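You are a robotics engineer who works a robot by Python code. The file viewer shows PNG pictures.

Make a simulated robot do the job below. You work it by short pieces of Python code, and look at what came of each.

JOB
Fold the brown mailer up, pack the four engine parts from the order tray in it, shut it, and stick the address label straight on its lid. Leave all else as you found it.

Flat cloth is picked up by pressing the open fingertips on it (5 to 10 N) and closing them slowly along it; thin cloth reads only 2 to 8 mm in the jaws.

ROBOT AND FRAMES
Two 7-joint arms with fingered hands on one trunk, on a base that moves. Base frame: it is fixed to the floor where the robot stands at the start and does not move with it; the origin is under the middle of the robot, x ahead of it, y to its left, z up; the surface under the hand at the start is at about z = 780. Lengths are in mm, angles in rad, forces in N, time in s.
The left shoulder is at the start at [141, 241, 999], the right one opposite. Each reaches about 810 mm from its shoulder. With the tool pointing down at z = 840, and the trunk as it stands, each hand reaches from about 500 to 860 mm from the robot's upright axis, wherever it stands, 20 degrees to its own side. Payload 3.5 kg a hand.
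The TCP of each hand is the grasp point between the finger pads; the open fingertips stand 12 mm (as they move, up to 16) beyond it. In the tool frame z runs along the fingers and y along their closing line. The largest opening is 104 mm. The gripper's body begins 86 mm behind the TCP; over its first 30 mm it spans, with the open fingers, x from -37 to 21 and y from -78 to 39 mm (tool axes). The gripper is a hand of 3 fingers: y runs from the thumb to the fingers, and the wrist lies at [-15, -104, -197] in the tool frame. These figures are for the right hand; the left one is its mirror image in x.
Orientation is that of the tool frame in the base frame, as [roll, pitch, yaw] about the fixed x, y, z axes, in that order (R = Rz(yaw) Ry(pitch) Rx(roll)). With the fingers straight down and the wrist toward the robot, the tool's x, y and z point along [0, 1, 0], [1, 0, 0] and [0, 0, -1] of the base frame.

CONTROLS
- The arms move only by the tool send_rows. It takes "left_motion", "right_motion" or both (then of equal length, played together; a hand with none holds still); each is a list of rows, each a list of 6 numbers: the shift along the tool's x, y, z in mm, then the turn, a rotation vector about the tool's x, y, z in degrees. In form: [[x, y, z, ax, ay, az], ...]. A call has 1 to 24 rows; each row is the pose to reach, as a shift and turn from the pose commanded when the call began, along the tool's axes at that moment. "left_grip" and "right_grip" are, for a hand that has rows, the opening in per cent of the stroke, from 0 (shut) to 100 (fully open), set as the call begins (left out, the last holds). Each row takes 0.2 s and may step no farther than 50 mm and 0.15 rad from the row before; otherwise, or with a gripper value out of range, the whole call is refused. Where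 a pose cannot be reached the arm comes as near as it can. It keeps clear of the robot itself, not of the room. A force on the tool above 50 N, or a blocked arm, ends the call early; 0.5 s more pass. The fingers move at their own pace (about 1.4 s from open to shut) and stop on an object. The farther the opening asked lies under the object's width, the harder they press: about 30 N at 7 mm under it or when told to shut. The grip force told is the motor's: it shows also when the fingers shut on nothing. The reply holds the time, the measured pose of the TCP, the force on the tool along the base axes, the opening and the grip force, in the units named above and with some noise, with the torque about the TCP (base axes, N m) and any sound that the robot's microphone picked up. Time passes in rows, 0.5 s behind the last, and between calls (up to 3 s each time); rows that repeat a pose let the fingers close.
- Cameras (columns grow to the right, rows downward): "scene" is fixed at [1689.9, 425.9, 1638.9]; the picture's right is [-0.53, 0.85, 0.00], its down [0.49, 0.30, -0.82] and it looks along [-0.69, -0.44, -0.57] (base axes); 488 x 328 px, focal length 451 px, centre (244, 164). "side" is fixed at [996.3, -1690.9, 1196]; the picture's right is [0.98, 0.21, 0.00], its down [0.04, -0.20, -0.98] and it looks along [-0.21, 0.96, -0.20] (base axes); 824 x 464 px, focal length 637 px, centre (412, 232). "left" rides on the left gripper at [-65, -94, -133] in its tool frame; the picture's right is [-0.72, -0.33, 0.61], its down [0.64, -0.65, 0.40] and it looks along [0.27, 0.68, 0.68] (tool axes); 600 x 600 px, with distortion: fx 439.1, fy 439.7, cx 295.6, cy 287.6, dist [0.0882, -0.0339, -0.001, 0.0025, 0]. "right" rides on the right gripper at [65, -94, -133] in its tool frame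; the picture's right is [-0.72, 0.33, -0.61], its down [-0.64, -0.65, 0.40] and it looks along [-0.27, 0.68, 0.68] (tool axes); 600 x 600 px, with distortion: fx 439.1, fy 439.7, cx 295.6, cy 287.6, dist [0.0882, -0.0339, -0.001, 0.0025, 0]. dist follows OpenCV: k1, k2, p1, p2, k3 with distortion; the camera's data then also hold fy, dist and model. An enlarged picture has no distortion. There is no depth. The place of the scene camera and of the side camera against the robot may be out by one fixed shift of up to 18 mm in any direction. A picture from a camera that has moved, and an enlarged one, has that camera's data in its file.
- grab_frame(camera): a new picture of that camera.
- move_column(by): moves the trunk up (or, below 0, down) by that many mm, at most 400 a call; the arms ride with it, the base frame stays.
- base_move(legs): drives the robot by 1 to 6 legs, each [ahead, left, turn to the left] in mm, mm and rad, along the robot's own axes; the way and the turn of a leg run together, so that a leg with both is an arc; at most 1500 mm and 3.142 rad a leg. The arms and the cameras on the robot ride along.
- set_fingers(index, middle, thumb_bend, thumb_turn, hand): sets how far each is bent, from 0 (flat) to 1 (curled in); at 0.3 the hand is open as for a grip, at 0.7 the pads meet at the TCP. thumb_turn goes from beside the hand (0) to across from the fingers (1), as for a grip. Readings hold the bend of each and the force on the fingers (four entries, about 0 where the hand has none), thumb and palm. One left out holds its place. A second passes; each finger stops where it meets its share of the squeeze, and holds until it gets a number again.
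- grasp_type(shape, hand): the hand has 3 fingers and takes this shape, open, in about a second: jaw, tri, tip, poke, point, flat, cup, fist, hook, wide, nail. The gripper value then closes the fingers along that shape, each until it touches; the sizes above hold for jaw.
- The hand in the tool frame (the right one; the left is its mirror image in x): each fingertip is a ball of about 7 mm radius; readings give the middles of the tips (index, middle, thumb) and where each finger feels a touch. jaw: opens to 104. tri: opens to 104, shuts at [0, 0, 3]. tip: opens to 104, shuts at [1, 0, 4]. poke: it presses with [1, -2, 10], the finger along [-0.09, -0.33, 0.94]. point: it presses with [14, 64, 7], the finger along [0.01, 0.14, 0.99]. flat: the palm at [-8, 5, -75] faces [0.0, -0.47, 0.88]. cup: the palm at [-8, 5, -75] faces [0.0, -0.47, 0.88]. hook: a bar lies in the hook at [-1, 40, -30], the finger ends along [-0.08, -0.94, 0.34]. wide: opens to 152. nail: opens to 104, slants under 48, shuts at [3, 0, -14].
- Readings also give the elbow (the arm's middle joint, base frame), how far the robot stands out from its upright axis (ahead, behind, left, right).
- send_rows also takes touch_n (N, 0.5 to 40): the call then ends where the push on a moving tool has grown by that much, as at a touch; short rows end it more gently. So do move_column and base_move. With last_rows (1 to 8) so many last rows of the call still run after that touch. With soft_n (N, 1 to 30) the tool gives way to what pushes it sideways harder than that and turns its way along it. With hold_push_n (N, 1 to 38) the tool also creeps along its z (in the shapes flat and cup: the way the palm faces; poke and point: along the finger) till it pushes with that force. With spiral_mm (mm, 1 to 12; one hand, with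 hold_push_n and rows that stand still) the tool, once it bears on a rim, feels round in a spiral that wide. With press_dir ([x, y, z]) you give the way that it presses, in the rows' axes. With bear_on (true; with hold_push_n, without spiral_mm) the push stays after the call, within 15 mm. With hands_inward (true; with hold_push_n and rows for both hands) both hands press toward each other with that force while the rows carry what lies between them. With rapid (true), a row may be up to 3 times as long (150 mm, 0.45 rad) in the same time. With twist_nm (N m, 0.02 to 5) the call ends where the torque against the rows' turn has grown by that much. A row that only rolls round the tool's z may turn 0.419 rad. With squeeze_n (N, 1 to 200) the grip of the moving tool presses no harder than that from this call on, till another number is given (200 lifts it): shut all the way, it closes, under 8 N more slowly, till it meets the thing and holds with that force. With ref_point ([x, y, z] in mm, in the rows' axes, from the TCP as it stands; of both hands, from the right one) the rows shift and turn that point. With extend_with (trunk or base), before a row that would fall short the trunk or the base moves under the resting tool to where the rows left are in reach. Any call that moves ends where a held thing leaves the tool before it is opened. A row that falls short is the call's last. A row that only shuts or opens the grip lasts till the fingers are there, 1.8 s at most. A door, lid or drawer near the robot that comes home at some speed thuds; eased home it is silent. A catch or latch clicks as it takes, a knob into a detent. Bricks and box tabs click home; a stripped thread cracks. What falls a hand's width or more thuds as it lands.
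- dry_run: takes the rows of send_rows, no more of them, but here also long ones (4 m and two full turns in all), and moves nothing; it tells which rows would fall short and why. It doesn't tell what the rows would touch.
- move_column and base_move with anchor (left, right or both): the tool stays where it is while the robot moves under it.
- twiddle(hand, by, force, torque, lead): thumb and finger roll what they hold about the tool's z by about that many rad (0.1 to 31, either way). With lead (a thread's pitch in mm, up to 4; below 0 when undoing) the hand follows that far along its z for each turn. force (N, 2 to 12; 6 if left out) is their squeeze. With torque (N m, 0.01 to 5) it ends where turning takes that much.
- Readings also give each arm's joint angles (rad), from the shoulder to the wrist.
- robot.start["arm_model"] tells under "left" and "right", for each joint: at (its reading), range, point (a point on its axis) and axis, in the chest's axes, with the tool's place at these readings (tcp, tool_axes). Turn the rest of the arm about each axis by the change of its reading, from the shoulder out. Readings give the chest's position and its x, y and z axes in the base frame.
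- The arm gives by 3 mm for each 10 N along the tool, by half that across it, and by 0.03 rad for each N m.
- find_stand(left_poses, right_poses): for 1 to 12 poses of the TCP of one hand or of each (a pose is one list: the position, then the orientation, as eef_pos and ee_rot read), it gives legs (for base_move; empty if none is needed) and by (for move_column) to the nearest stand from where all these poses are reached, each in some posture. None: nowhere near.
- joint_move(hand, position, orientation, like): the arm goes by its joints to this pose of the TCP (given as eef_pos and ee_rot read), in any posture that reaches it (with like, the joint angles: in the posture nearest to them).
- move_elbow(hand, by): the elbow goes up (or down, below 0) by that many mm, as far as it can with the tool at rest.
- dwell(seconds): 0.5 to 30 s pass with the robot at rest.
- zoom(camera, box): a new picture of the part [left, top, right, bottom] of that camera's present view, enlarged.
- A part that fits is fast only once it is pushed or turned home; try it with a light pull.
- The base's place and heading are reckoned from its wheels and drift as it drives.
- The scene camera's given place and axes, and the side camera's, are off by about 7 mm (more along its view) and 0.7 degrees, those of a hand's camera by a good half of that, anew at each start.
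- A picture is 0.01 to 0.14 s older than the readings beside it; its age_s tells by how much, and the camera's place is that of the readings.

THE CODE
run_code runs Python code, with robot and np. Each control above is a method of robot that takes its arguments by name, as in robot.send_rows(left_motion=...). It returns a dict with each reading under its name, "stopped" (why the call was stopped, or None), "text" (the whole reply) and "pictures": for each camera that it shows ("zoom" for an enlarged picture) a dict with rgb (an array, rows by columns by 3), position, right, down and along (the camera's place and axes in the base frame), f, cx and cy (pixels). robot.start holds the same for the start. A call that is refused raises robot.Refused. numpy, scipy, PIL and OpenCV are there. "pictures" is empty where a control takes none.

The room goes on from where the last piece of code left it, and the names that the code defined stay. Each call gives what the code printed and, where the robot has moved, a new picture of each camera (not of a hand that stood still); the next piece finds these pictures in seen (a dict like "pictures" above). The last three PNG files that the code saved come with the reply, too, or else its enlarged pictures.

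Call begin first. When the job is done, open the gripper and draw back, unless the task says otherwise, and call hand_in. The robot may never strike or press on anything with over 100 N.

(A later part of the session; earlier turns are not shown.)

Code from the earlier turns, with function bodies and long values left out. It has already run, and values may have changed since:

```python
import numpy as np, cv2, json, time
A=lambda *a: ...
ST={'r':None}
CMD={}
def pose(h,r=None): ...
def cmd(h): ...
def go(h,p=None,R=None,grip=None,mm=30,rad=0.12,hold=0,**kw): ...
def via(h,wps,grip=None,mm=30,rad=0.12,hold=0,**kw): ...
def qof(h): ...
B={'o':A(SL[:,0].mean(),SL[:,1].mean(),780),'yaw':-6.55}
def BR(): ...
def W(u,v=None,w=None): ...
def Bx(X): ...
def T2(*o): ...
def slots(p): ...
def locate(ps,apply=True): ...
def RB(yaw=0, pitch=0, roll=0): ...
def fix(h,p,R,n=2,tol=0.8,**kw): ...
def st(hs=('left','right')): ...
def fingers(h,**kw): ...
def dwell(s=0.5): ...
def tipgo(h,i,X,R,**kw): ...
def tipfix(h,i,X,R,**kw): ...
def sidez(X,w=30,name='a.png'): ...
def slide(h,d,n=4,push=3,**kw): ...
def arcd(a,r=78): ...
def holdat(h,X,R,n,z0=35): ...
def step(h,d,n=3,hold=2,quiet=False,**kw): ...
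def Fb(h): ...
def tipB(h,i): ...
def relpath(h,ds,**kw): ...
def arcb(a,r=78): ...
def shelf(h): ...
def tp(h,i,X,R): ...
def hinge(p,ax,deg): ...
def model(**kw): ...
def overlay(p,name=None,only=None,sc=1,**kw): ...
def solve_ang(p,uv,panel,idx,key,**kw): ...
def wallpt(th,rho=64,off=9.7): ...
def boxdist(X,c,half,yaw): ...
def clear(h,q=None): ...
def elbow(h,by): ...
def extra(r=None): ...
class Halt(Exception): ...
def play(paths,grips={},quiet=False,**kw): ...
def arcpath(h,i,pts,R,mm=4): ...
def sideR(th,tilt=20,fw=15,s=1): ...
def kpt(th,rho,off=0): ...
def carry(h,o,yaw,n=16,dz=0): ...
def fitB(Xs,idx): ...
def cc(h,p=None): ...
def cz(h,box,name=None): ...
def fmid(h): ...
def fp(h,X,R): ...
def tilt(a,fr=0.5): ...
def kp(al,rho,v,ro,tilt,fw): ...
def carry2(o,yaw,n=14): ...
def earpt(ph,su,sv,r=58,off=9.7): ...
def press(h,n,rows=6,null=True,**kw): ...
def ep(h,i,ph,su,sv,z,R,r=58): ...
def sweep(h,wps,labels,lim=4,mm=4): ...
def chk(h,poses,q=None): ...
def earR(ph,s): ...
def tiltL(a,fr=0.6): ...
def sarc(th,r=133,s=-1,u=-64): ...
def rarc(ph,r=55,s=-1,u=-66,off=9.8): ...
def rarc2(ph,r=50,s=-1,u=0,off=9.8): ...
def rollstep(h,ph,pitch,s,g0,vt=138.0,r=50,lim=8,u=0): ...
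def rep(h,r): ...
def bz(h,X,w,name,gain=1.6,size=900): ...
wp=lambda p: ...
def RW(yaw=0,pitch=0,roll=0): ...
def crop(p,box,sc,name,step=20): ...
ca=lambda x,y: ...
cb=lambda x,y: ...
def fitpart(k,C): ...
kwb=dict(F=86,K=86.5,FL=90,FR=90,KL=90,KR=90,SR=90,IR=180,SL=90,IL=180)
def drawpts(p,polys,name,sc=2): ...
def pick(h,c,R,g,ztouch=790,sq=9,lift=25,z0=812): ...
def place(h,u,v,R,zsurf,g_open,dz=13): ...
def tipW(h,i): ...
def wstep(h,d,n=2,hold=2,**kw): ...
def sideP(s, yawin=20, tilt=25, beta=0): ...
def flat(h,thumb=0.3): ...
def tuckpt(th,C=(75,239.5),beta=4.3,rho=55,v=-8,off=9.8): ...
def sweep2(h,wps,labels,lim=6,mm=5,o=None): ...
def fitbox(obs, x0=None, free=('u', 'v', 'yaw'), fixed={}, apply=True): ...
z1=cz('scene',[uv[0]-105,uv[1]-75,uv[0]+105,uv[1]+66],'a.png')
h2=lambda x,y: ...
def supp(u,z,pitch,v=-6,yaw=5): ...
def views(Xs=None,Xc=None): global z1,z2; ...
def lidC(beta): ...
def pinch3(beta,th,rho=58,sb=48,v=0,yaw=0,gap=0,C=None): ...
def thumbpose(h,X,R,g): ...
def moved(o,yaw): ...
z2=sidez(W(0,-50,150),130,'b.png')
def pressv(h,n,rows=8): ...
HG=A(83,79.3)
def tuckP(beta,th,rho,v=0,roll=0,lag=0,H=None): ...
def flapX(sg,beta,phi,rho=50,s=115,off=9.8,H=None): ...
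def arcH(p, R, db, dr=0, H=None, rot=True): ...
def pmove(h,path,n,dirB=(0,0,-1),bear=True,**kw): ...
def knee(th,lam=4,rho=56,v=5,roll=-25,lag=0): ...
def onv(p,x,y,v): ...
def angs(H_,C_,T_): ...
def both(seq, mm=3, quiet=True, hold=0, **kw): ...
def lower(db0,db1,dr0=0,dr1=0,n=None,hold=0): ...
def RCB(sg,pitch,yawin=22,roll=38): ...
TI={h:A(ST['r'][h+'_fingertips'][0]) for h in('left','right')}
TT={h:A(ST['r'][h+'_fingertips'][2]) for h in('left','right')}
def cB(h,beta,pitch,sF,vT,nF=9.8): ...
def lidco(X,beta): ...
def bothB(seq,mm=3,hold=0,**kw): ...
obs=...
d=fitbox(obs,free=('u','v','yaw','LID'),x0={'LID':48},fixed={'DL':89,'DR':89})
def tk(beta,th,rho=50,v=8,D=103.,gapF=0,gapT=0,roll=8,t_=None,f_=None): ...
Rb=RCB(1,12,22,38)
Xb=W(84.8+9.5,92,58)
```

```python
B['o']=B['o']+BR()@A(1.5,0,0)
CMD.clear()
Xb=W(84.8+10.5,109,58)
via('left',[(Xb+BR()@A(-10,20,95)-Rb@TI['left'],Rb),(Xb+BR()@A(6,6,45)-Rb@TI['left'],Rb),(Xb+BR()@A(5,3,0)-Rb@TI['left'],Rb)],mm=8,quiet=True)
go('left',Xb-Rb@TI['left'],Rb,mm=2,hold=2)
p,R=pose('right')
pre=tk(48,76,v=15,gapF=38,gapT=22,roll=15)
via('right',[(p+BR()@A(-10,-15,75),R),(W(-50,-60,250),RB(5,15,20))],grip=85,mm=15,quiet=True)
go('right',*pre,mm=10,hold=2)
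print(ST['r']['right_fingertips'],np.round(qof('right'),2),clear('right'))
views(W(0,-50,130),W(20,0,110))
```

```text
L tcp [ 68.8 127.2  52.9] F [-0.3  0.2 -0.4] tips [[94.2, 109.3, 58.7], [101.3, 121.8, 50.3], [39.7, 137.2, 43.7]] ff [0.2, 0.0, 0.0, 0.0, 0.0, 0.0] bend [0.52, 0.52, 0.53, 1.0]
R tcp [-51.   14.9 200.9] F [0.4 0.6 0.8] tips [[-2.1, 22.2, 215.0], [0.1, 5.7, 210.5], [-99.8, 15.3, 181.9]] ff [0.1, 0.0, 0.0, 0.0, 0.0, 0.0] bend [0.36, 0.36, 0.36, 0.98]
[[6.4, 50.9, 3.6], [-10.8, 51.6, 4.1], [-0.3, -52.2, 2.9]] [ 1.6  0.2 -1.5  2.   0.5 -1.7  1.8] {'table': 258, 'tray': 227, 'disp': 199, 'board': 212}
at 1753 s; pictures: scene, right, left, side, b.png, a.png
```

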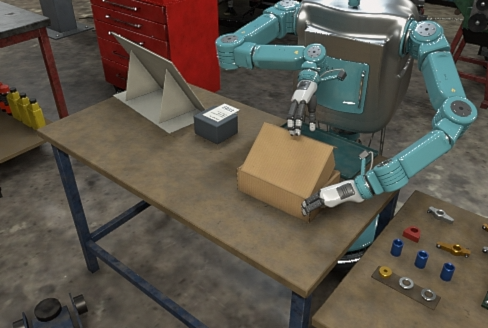

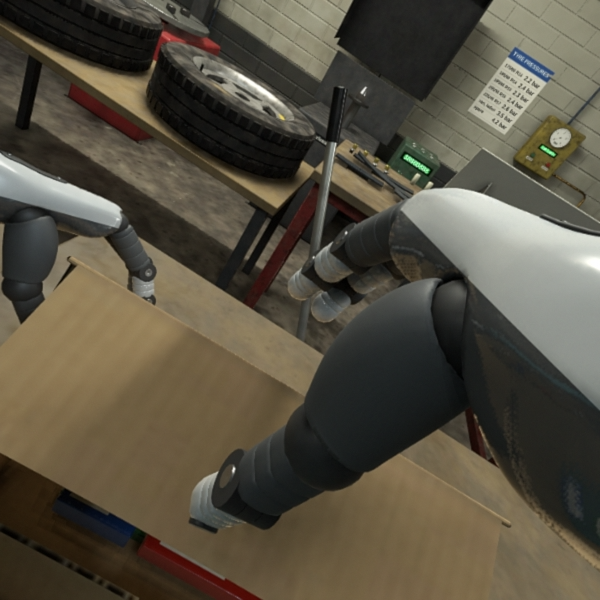

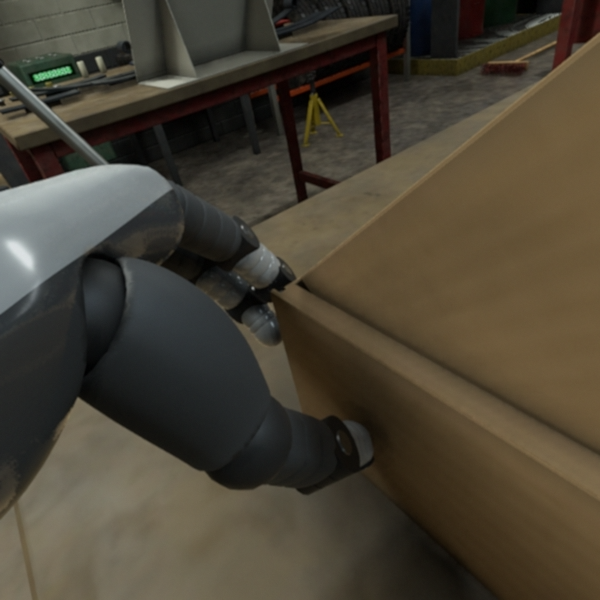

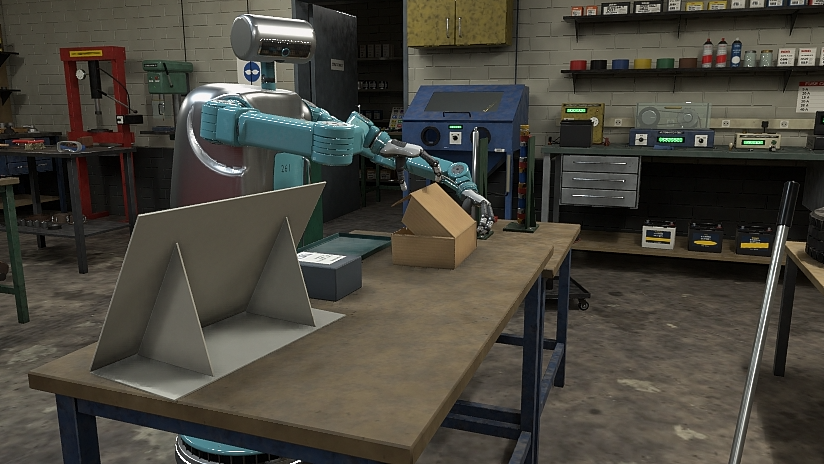

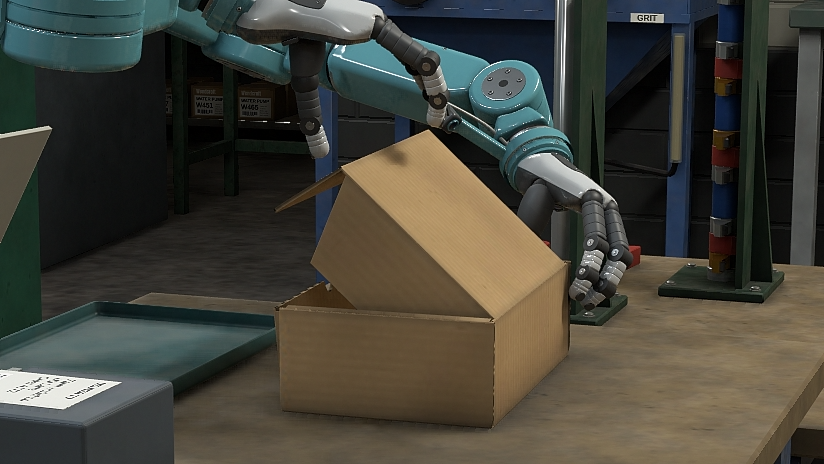

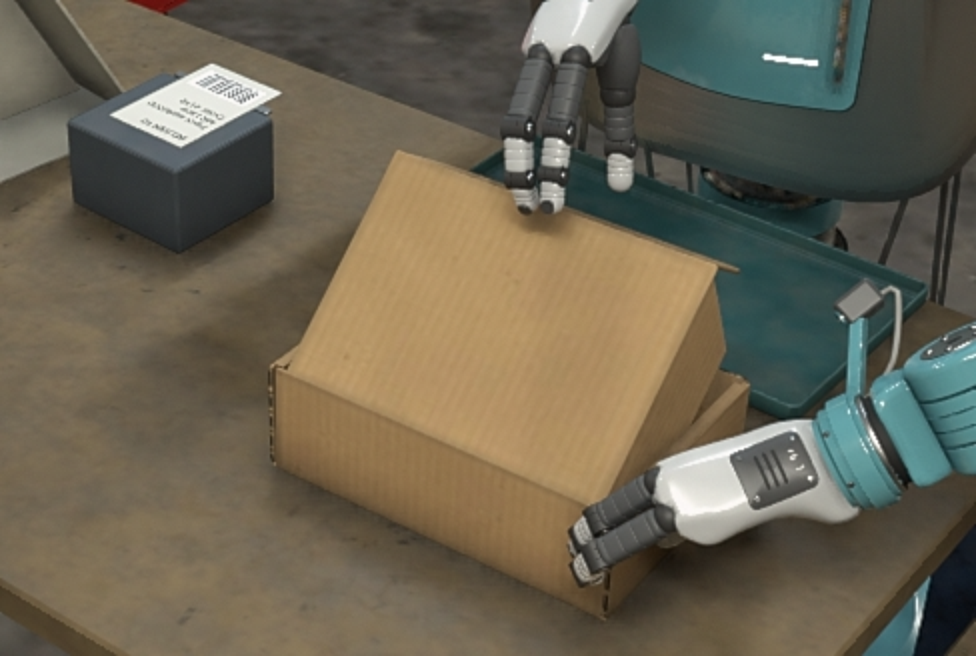

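```python
TK_=dict(v=20,roll=15,D=103.5,t_=A(0,-52.2,2.9),f_=A(0,51.3,4.0),gapF=1.7)
def tgo(b,th,mm=2.5,hold=0,**kw):
    k={**TK_,**kw}; go('right',*tk(b,th,**k),mm=mm,rad=0.03,hold=hold,quiet=True); r=ST['r']
    print((b,th),'th',tipB('right',2),'mid',tipB('right',1),Fb('right'),[r['right_finger forces'][i] for i in(0,1,4)],'| L',Fb('left'),[r['left_finger forces'][i] for i in(0,1,4)],r['right_bend'])
tgo(48,76,mm=5,gapF=6,gapT=4)
for a in ((50,81),(52,87),(54,94),(56,101)):
    tgo(*a)
    if np.linalg.norm(Fb('right'))>10: break
views(W(-10,-50,110),W(0,0,100))
```

```text
(48, 76) th [-85.8  19.4 171.9] mid [ 17.2   9.7 158.3] [ 0.5 -0.6 -0.1] [0.1, 0.0, 0.0] | L [ 0.4 -0.1 -0.5] [0.0, 0.0, 0.0] [0.36, 0.36, 0.36, 0.98]
(50, 81) th [-84.1  18.1 161.2] mid [ 20.3   7.8 148.3] [-0.4  0.7  1.9] [0.0, 0.1, 1.2] | L [-0.   0.2  0.2] [0.0, 0.0, 0.0] [0.36, 0.36, 0.36, 0.98]
(52, 87) th [-85.   20.3 149.8] mid [ 19.8   9.1 142.5] [-1.  -0.1  1.5] [0.1, 0.0, 1.7] | L [0.1 0.7 0.2] [0.0, 0.0, 0.1] [0.36, 0.36, 0.37, 0.98]
(54, 94) th [-83.5  18.  140.8] mid [ 21.6   7.2 138.1] [-2.4  0.8  1.6] [0.0, 0.1, 2.2] | L [0.4 0.2 0.6] [0.0, 0.0, 0.0] [0.36, 0.36, 0.36, 0.98]
(56, 101) th [-79.4  19.5 130.8] mid [ 24.6   9.4 132.9] [-1.9  0.6  1.3] [0.1, 0.1, 2.3] | L [-0.3  0.4  0.7] [0.0, 0.0, 0.0] [0.36, 0.36, 0.37, 0.98]
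at 1761 s; pictures: scene, right, side, b.png, a.png
```

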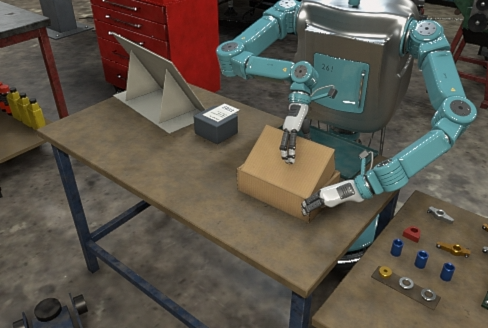

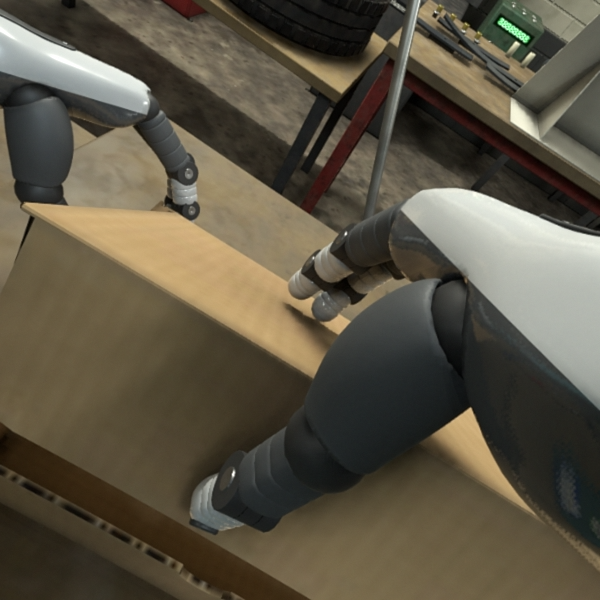

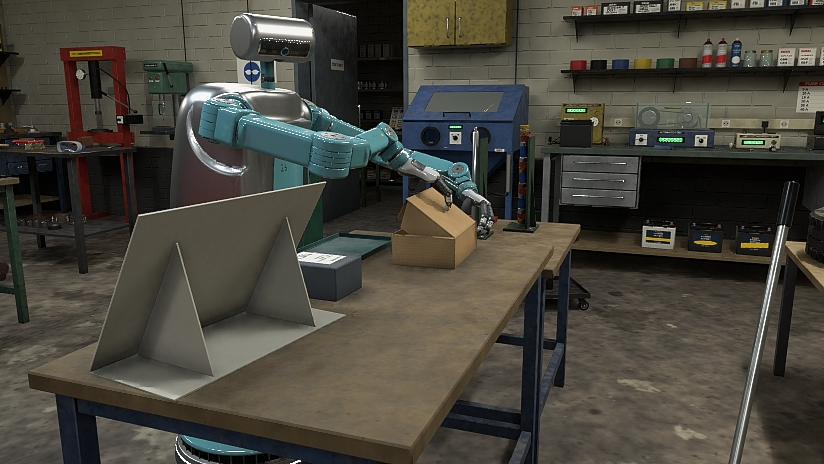

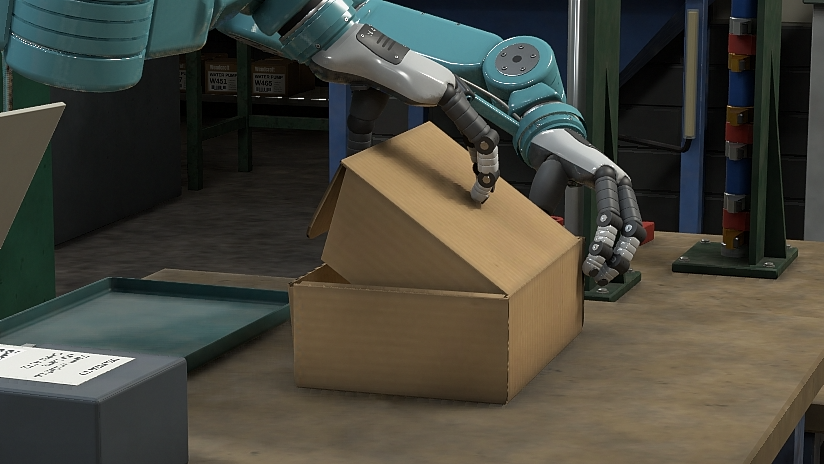

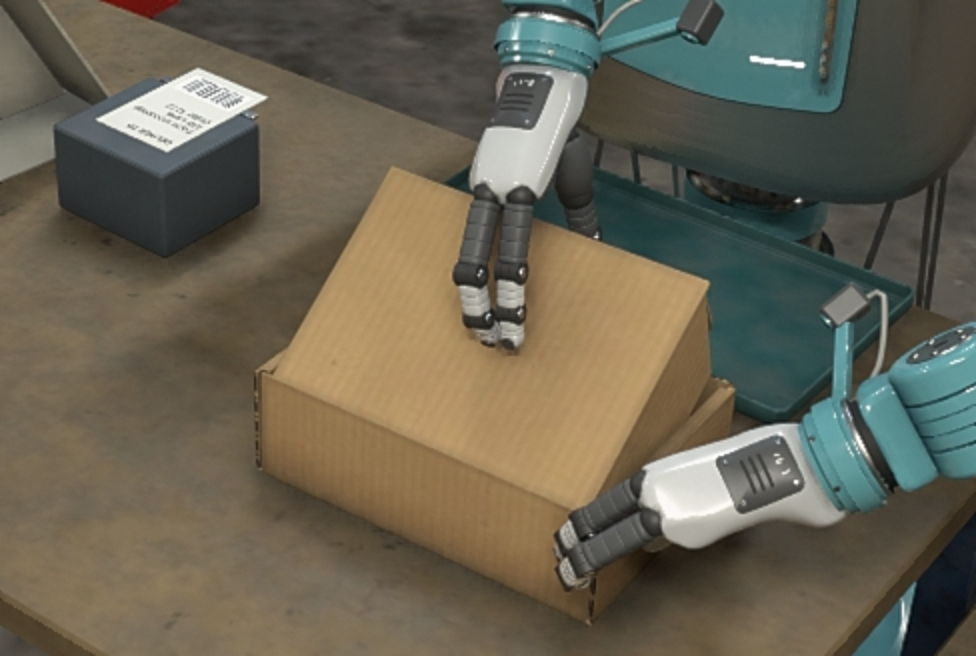

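```python
def tipcheck(H_,C_,T_,Wt):
    H_=onv(z2,*H_,-116.9); C_=onv(z2,*C_,-116.9); T_=onv(z2,*T_,-102); W_=onv(z2,*Wt,-127.5)
    b=np.degrees(np.arctan2(-(C_-H_)[0],(C_-H_)[2])); t=np.degrees(np.arctan2(-(T_-C_)[0],(T_-C_)[2]))%360
    print('H',H_.round(1),'C',C_.round(1),'T',T_.round(1),'wall',W_.round(1),'beta',round(b,1),'theta',round(t-b,1),'tip r',np.linalg.norm((T_-H_)[[0,2]]).round(1),'wall r',np.linalg.norm((W_-H_)[[0,2]]).round(1))
tipcheck((508,294),(342,161),(308,235),(289,285))
overlay(z2,'b.png',only=['LID','TK','F'],**kwb,LID=55.5,TK=99,DL=89,DR=89)
overlay(cc('right'),'c.png',sc=1.5,only=['LID','TK','F'],**kwb,LID=55.5,TK=99,DL=89,DR=89)
sidez(W(-70,-110,115),40,'a.png')
```

```text
H [  82.6 -116.9   82.7] C [ -46.  -116.9  175.9] T [ -78.6 -102.   115.2] wall [ -85.1 -127.5   81. ] beta 54.1 theta 97.7 tip r 164.5 wall r 167.7
at 1761 s; pictures: b.png, c.png, a.png
```

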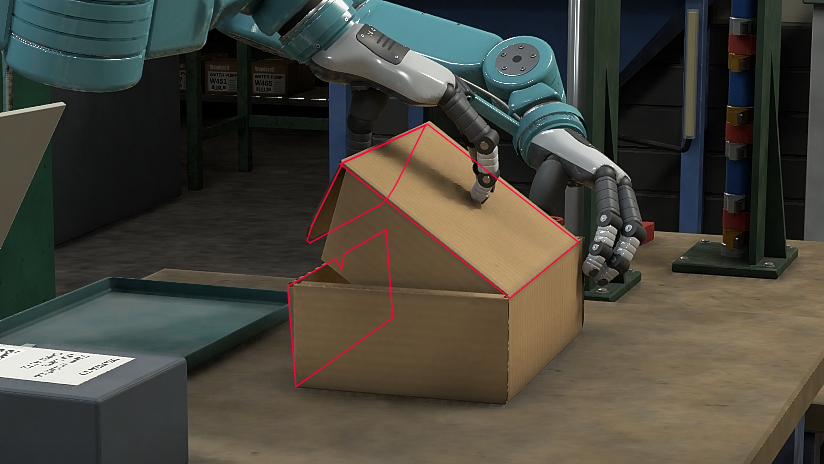

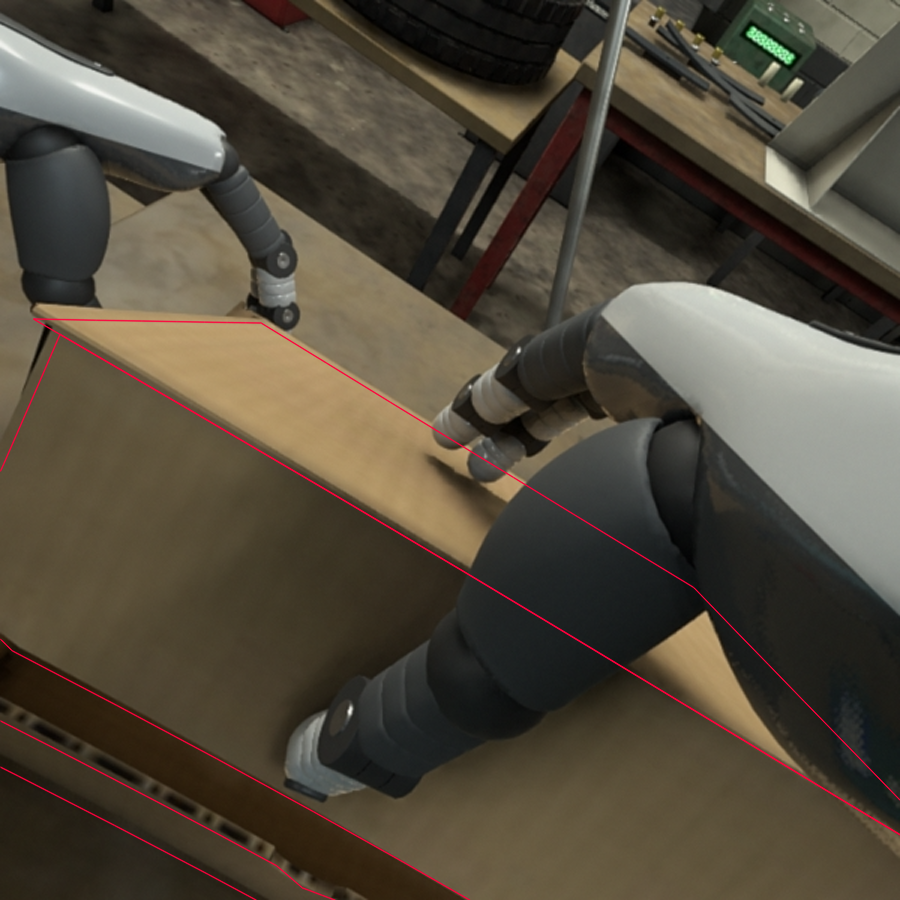

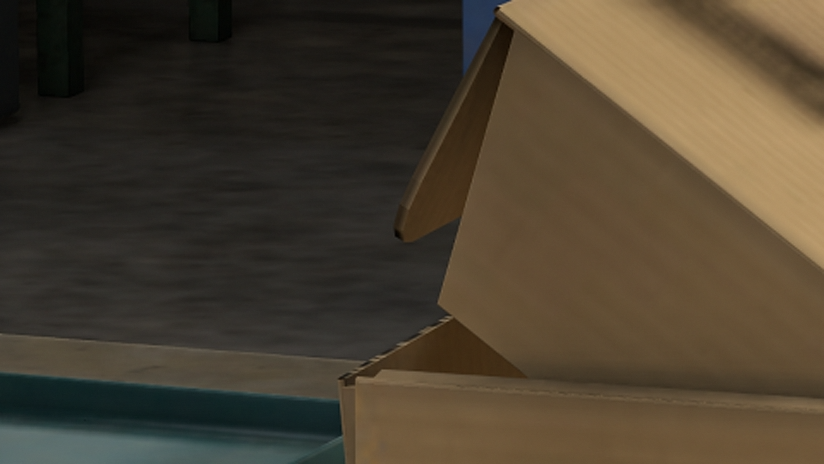

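```python
tgo(58,104); tgo(62,104,hold=1)
views(W(-10,-50,110),W(0,0,100))
z3=sidez(W(-80,-110,95),30,'c.png')
```

```text
(58, 104) th [-77.4  19.4 123.4] mid [ 26.5   9.3 129.7] [-1.8 -0.1  1.6] [0.0, 0.2, 2.7] | L [-0.   0.2 -0.2] [0.0, 0.0, 0.1] [0.36, 0.36, 0.36, 0.98]
(62, 104) th [-81.4  19.6 112.1] mid [ 21.9  10.1 125.2] [-1.3  0.1  1.1] [0.0, 0.2, 1.9] | L [-0.2  0.5 -0.7] [0.1, 0.1, 0.0] [0.36, 0.36, 0.37, 0.98]
at 1764 s; pictures: scene, right, side, b.png, a.png, c.png
```

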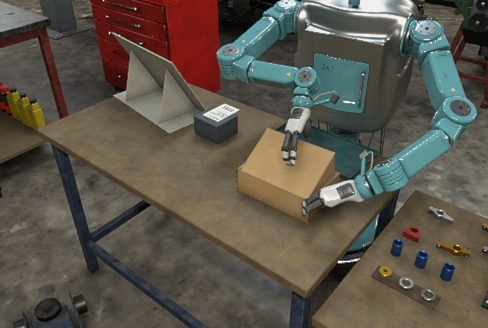

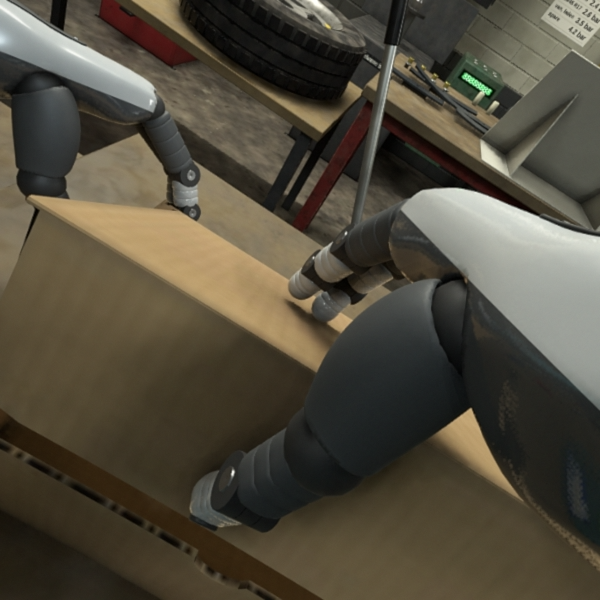

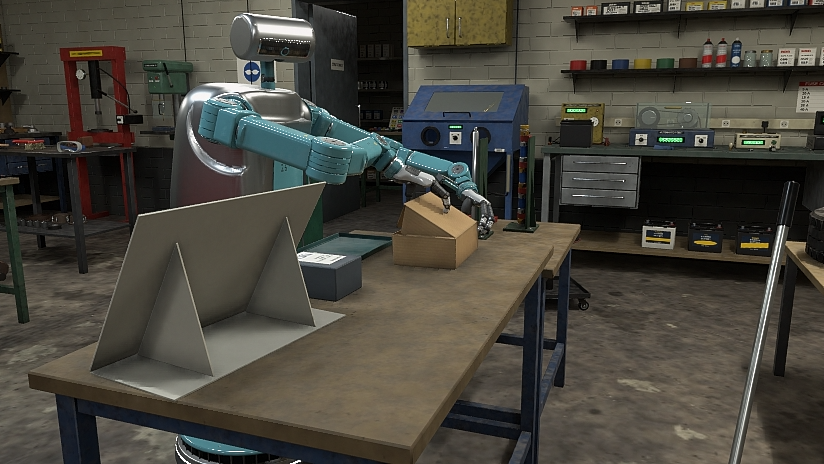

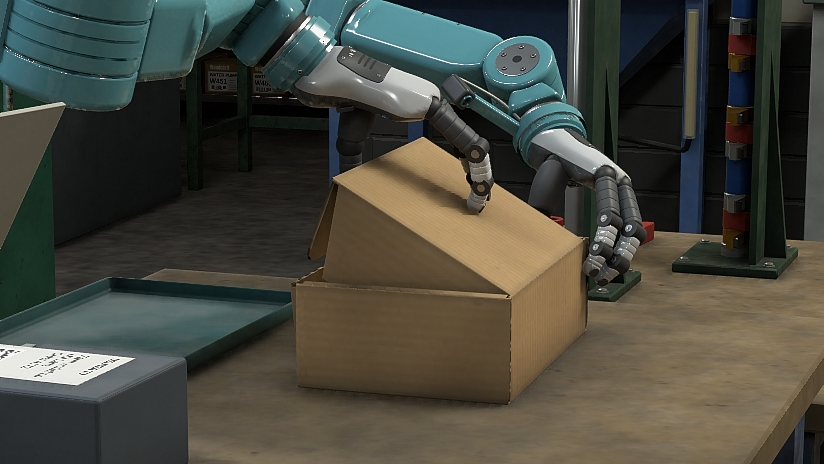

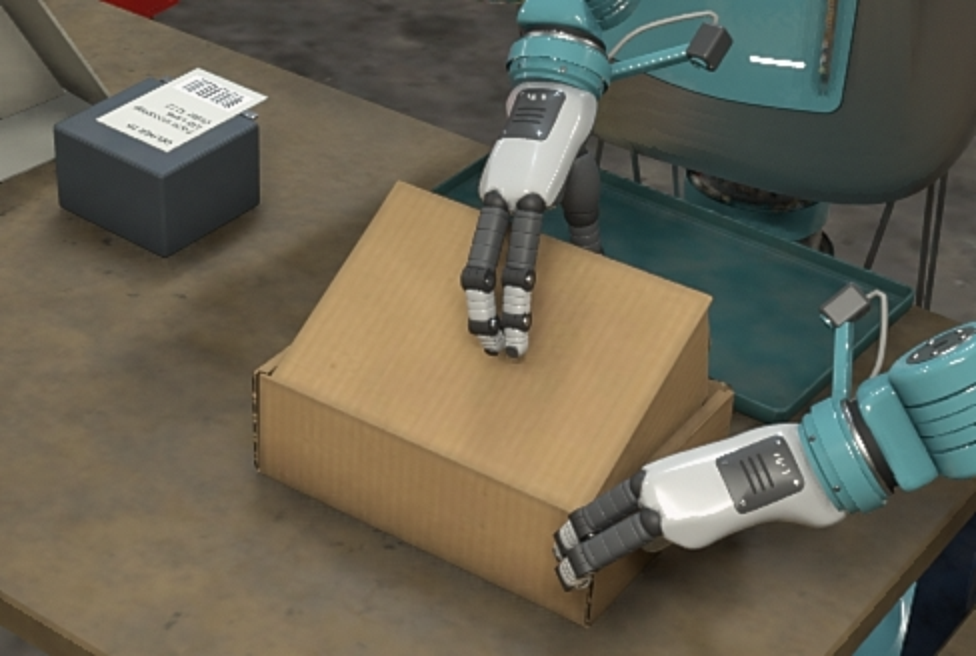

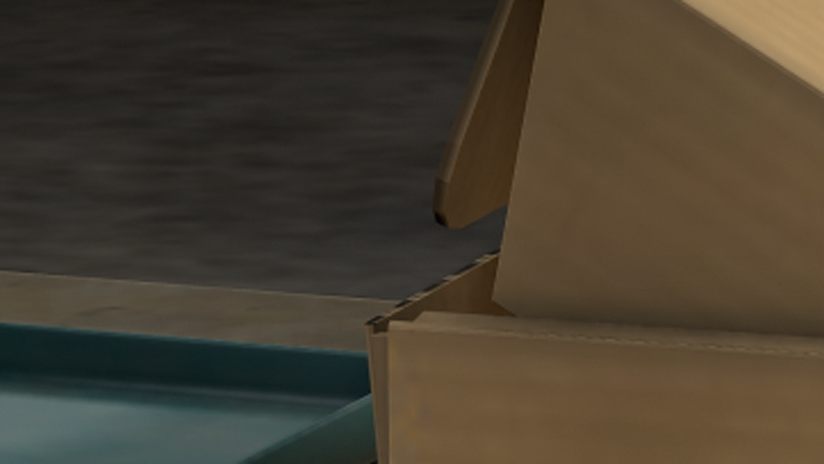

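```python
tgo(63.5,107); tgo(66.5,107,hold=1)
z3=sidez(W(-80,-110,95),30,'c.png')
bz('right',W(-86,60,80),110,'a.png',gain=1.8)
```

```text
(63.5, 107) th [-78.4  17.2 106.2] mid [ 24.5   8.1 122.5] [-1.9  0.   1.5] [0.1, 0.5, 2.2] | L [ 0.2  0.2 -0.9] [0.7, 0.0, 0.1] [0.36, 0.36, 0.37, 0.98]
(66.5, 107) th [-80.2  17.6  98. ] mid [ 23.1   8.8 119. ] [-2.4 -0.8  3.2] [0.1, 1.0, 2.5] | L [ 1.9  0.9 -0.3] [1.6, 0.0, 0.0] [0.36, 0.35, 0.37, 0.98]
at 1766 s; pictures: scene, right, side, c.png, a.png
```

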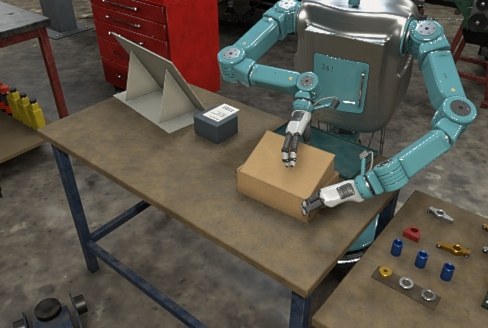

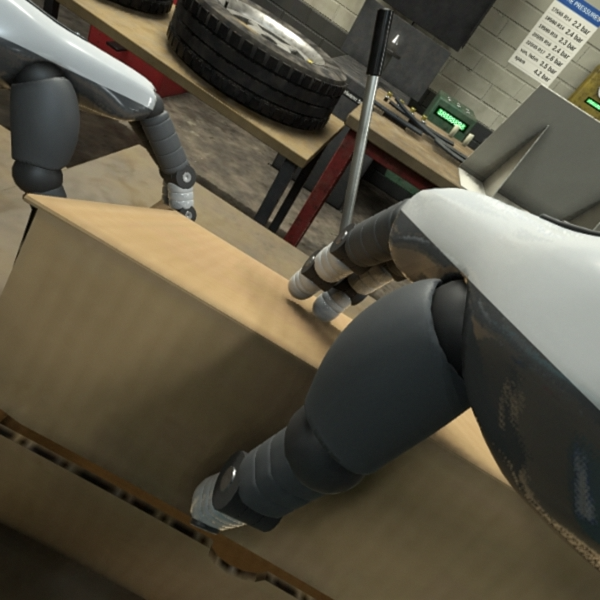

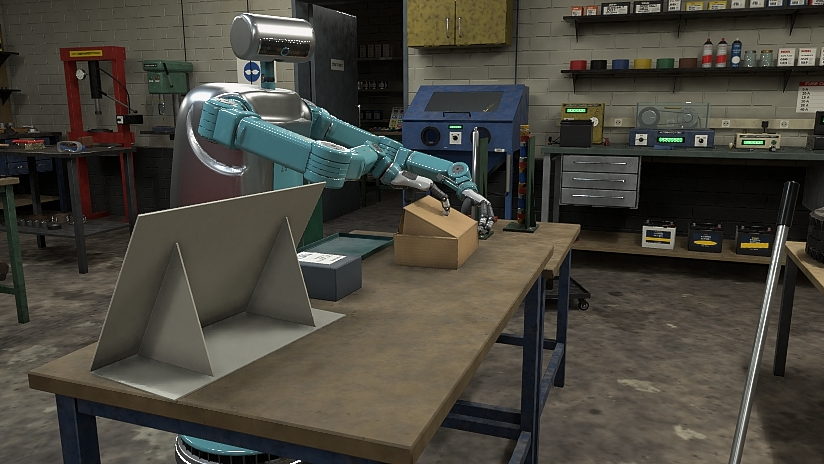

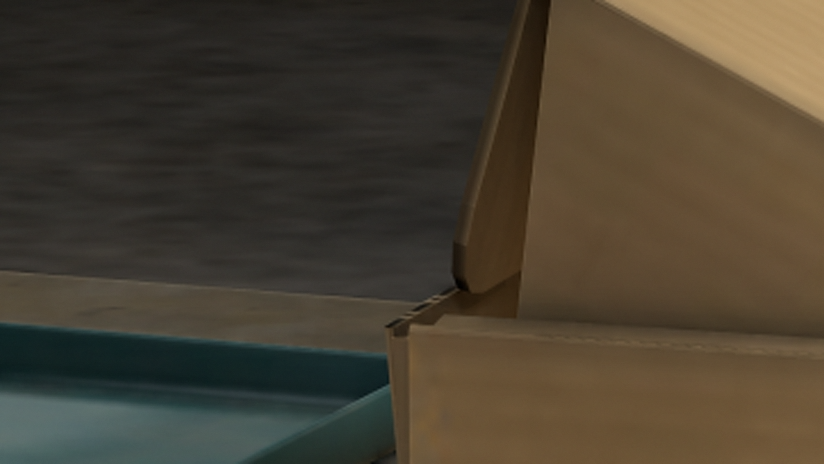

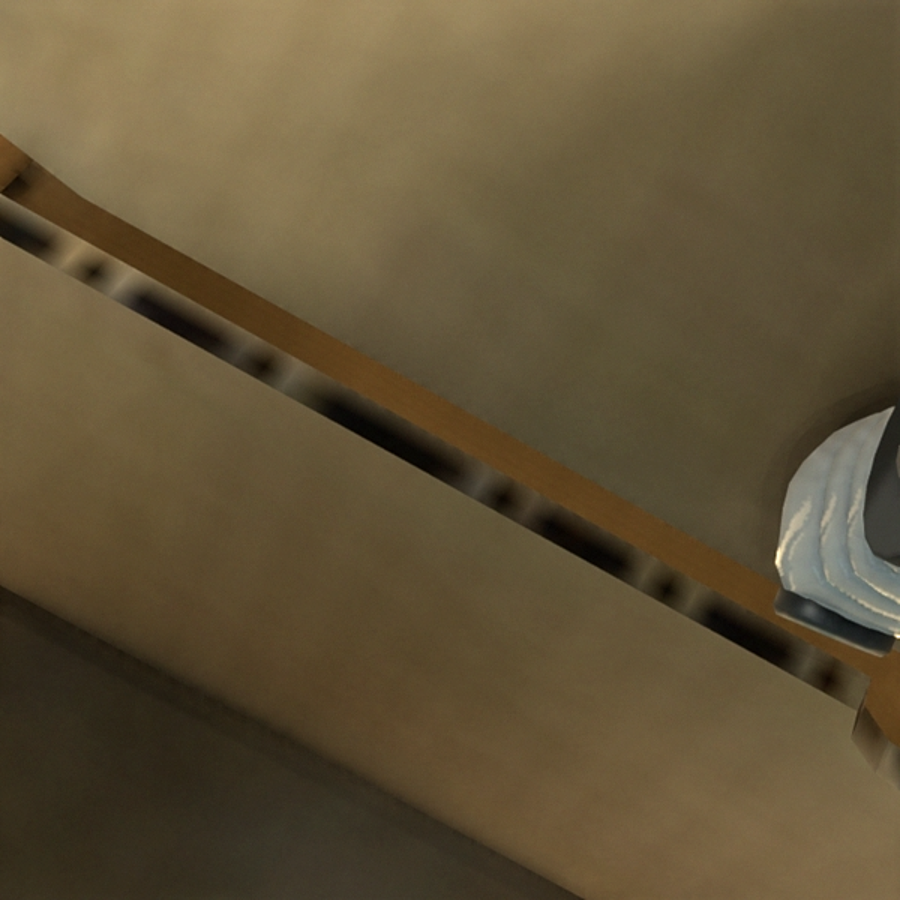

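```python
tgo(70,107.5,rho=45,mm=2,hold=1)
z3=sidez(W(-80,-110,95),30,'b.png')
if np.linalg.norm(Fb('right'))<7.5:
    tgo(73.5,107,rho=36,mm=2,hold=1)
z3=sidez(W(-80,-110,95),30,'c.png')
bz('right',W(-86,60,80),110,'a.png',gain=1.8)
```

```text
(70, 107.5) th [-78.2  17.7  94.2] mid [ 24.4   9.  115.8] [-2.6 -1.4  3.2] [0.0, 2.6, 2.3] | L [ 2.2  0.1 -0.2] [2.0, 0.0, 0.0] [0.36, 0.36, 0.35, 0.98]
(73.5, 107) th [-79.9  19.2  94.5] mid [ 23.5   8.5 114.7] [-1.9 -0.3  5.6] [0.0, 6.0, 2.1] | L [2.2 0.4 0.1] [2.2, 0.0, 0.1] [0.36, 0.35, 0.37, 0.98]
at 1768 s; pictures: scene, right, side, b.png, c.png, a.png
```

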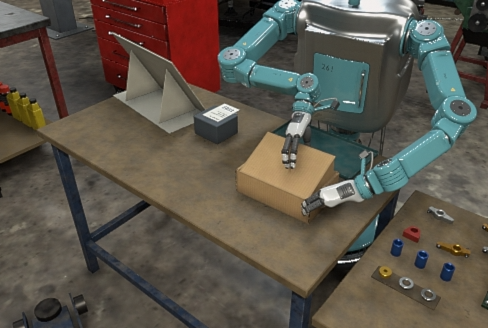

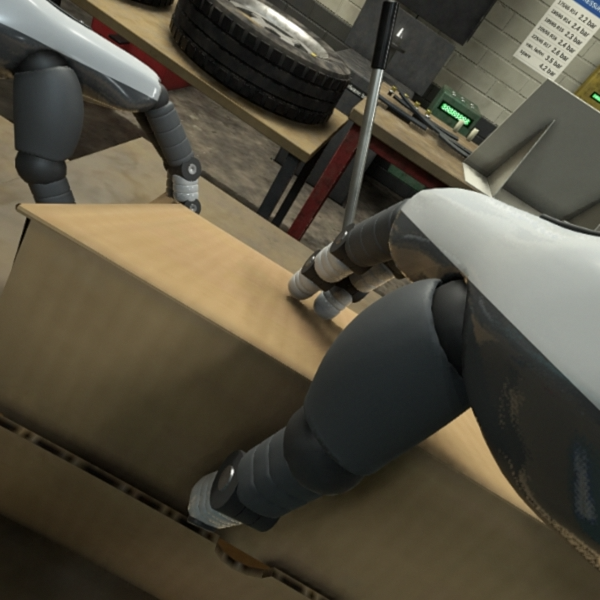

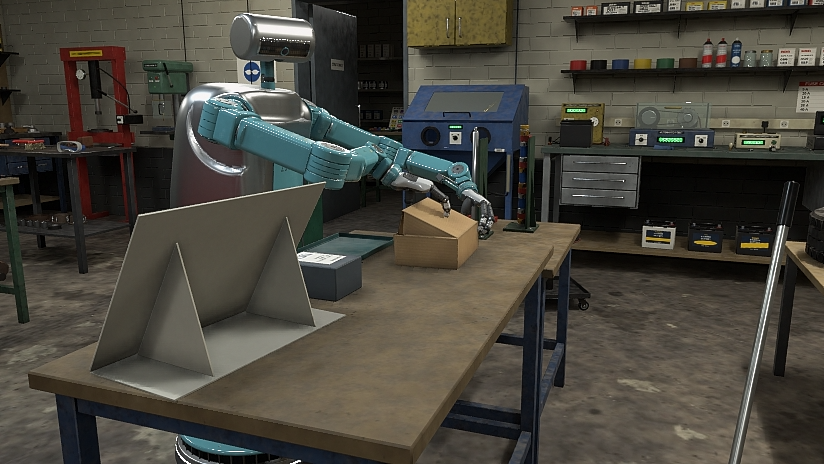

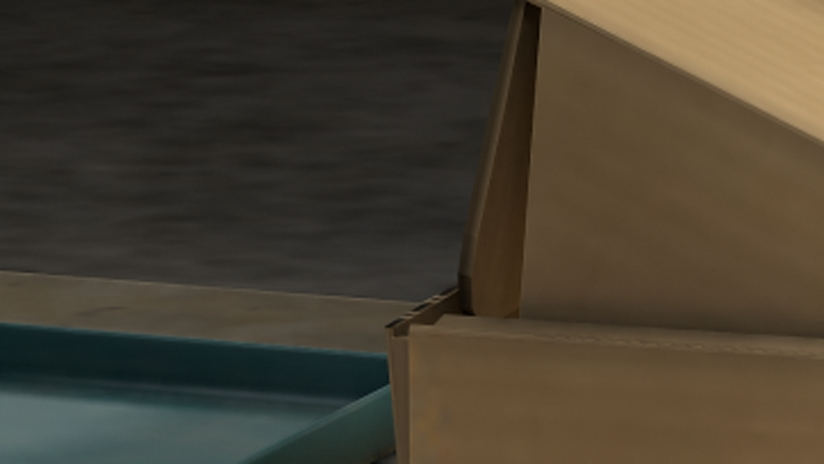

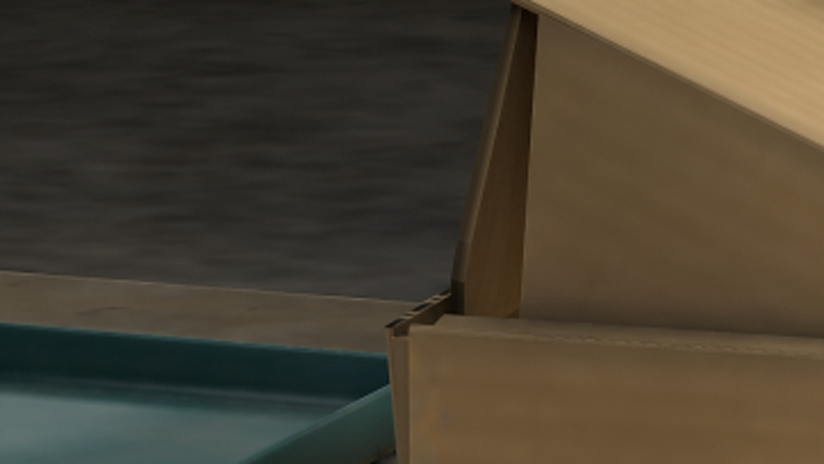

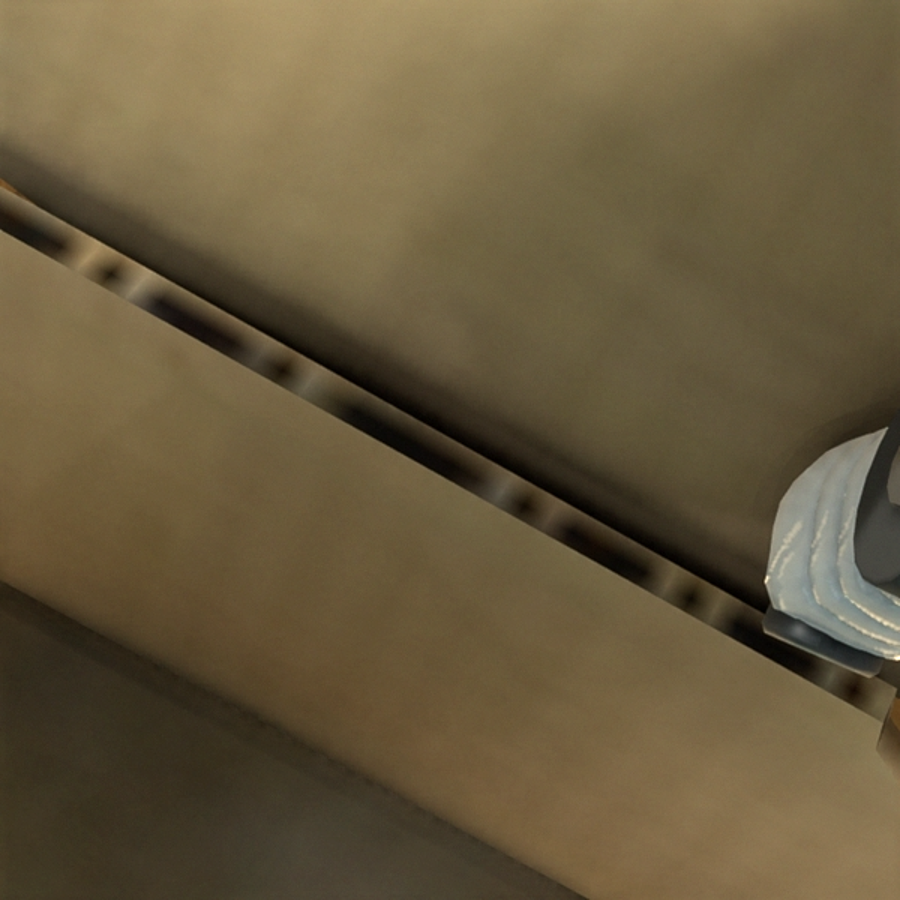

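```python
def lgo(b,s,pitch,roll=15,v=9,mm=2,hold=0,nF=9.8,**kw):
    bb=np.radians(b); F=HG+A(2,0)+s*A(-np.sin(bb),np.cos(bb))+nF*A(np.cos(bb),np.sin(bb))
    R=RB(0,pitch,roll); go('right',W(F[0],v,F[1])-R@A(-10.8,51.6,4.1),R,mm=mm,rad=0.03,hold=hold,quiet=True,**kw); r=ST['r']
    print((b,s),'th',tipB('right',2),'mid',tipB('right',1),Fb('right'),[r['right_finger forces'][i] for i in(0,1,4)],'| L',Fb('left'),[r['left_finger forces'][i] for i in(0,1,4)])
print(Bx(cmd('right')[0]),Bx(pose('right')[0]))
lgo(73,69,10); 
if np.linalg.norm(Fb('right'))<10: lgo(76,78,8)
z3=sidez(W(-60,-110,105),45,'c.png')
bz('right',W(-86,60,80),110,'a.png',gain=1.8)
```

```text
[-31.4  19.2 103. ] [-29.9  18.1 108.5]
(73, 69) th [-80.   20.2  98. ] mid [ 22.    8.8 114.7] [-2.   1.7  3.4] [0.0, 4.4, 2.3] | L [ 1.6 -0.4 -0.4] [1.9, 0.0, 0.1]
(76, 78) th [-83.6  19.  101.5] mid [ 16.8   7.6 114.8] [ 2.3 -0.8  4.3] [1.5, 4.0, 0.6] | L [-0.2 -0.6  0. ] [0.0, 0.0, 0.0]
at 1770 s; pictures: scene, right, side, c.png, a.png
```

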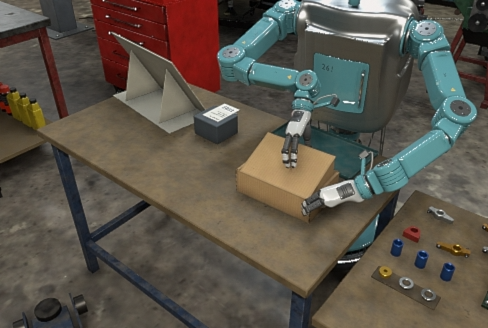

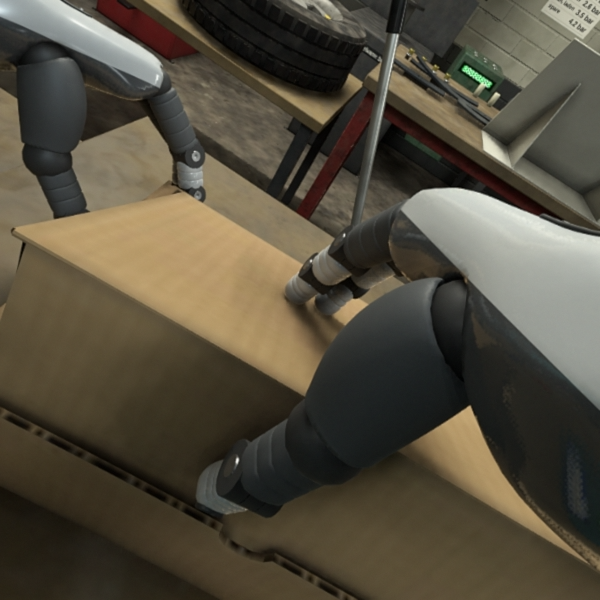

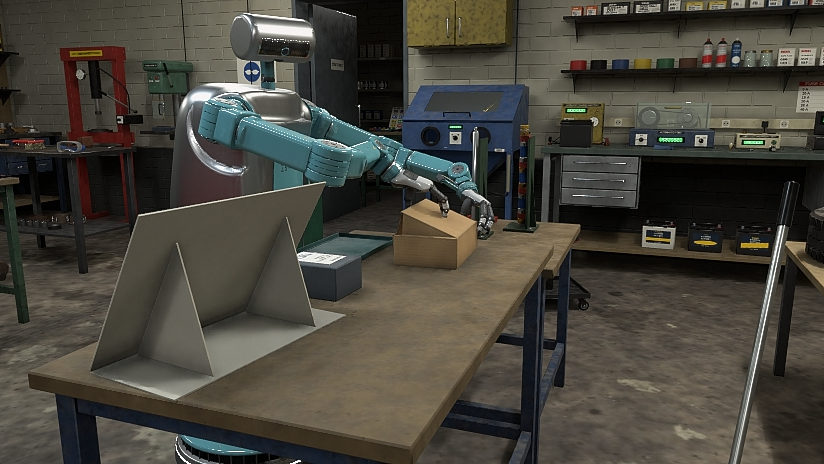

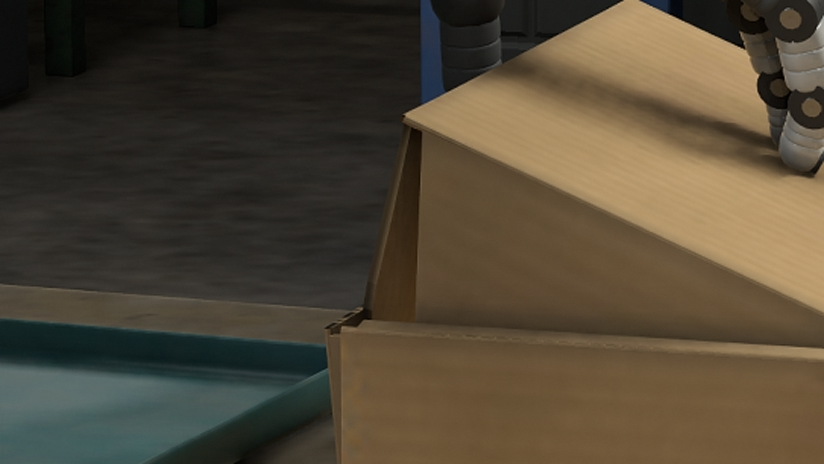

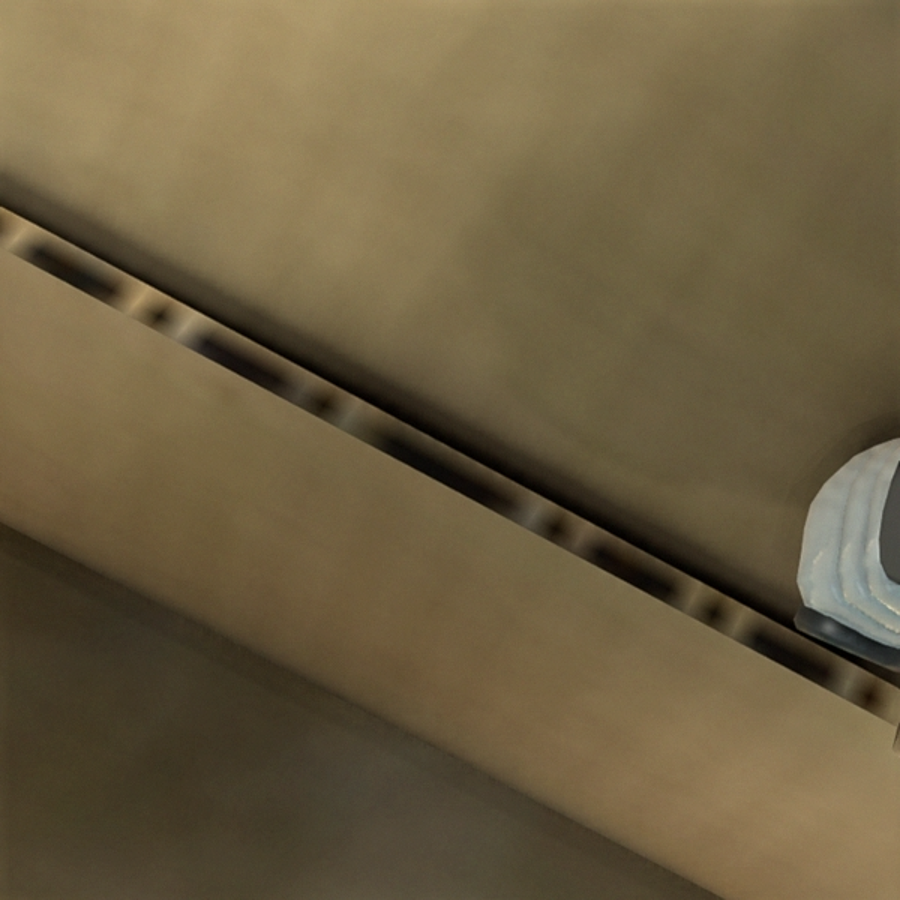

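```python
for a in ((80,88,7),(84,100,6),(87,115,5),(90,130,4)):
    lgo(*a,mm=2.5)
    if np.linalg.norm(Fb('right'))>11: break
views(W(-10,-50,90),W(0,0,80))
```

```text
(false held-thing stop, resuming)
(80, 88) th [-102.    19.2   95.2] mid [  1.9   7.  104.8] [ 2.9 -1.2  3.5] [0.1, 4.7, 0.0] | L [ 0.1 -0.5 -0.1] [0.0, 0.1, 0.0]
(84, 100) th [-115.5   18.7   91.9] mid [-12.4   8.2  98. ] [1.5 0.5 2.7] [0.1, 2.7, 0.0] | L [-0.2 -0.7  0.4] [0.0, 0.0, 0.1]
(87, 115) th [-133.9   17.5   88.6] mid [-30.8   7.   93.3] [0.2 0.5 2.2] [0.0, 2.4, 0.0] | L [-0.3  0.8  0.8] [0.0, 0.0, 0.1]
(90, 130) th [-148.8   18.6   85. ] mid [-45.6   8.   88. ] [1.3 0.4 1.7] [0.0, 2.3, 0.0] | L [-0.  -0.6  0.6] [0.1, 0.0, 0.0]
at 1778 s; pictures: scene, right, side, b.png, a.png
```

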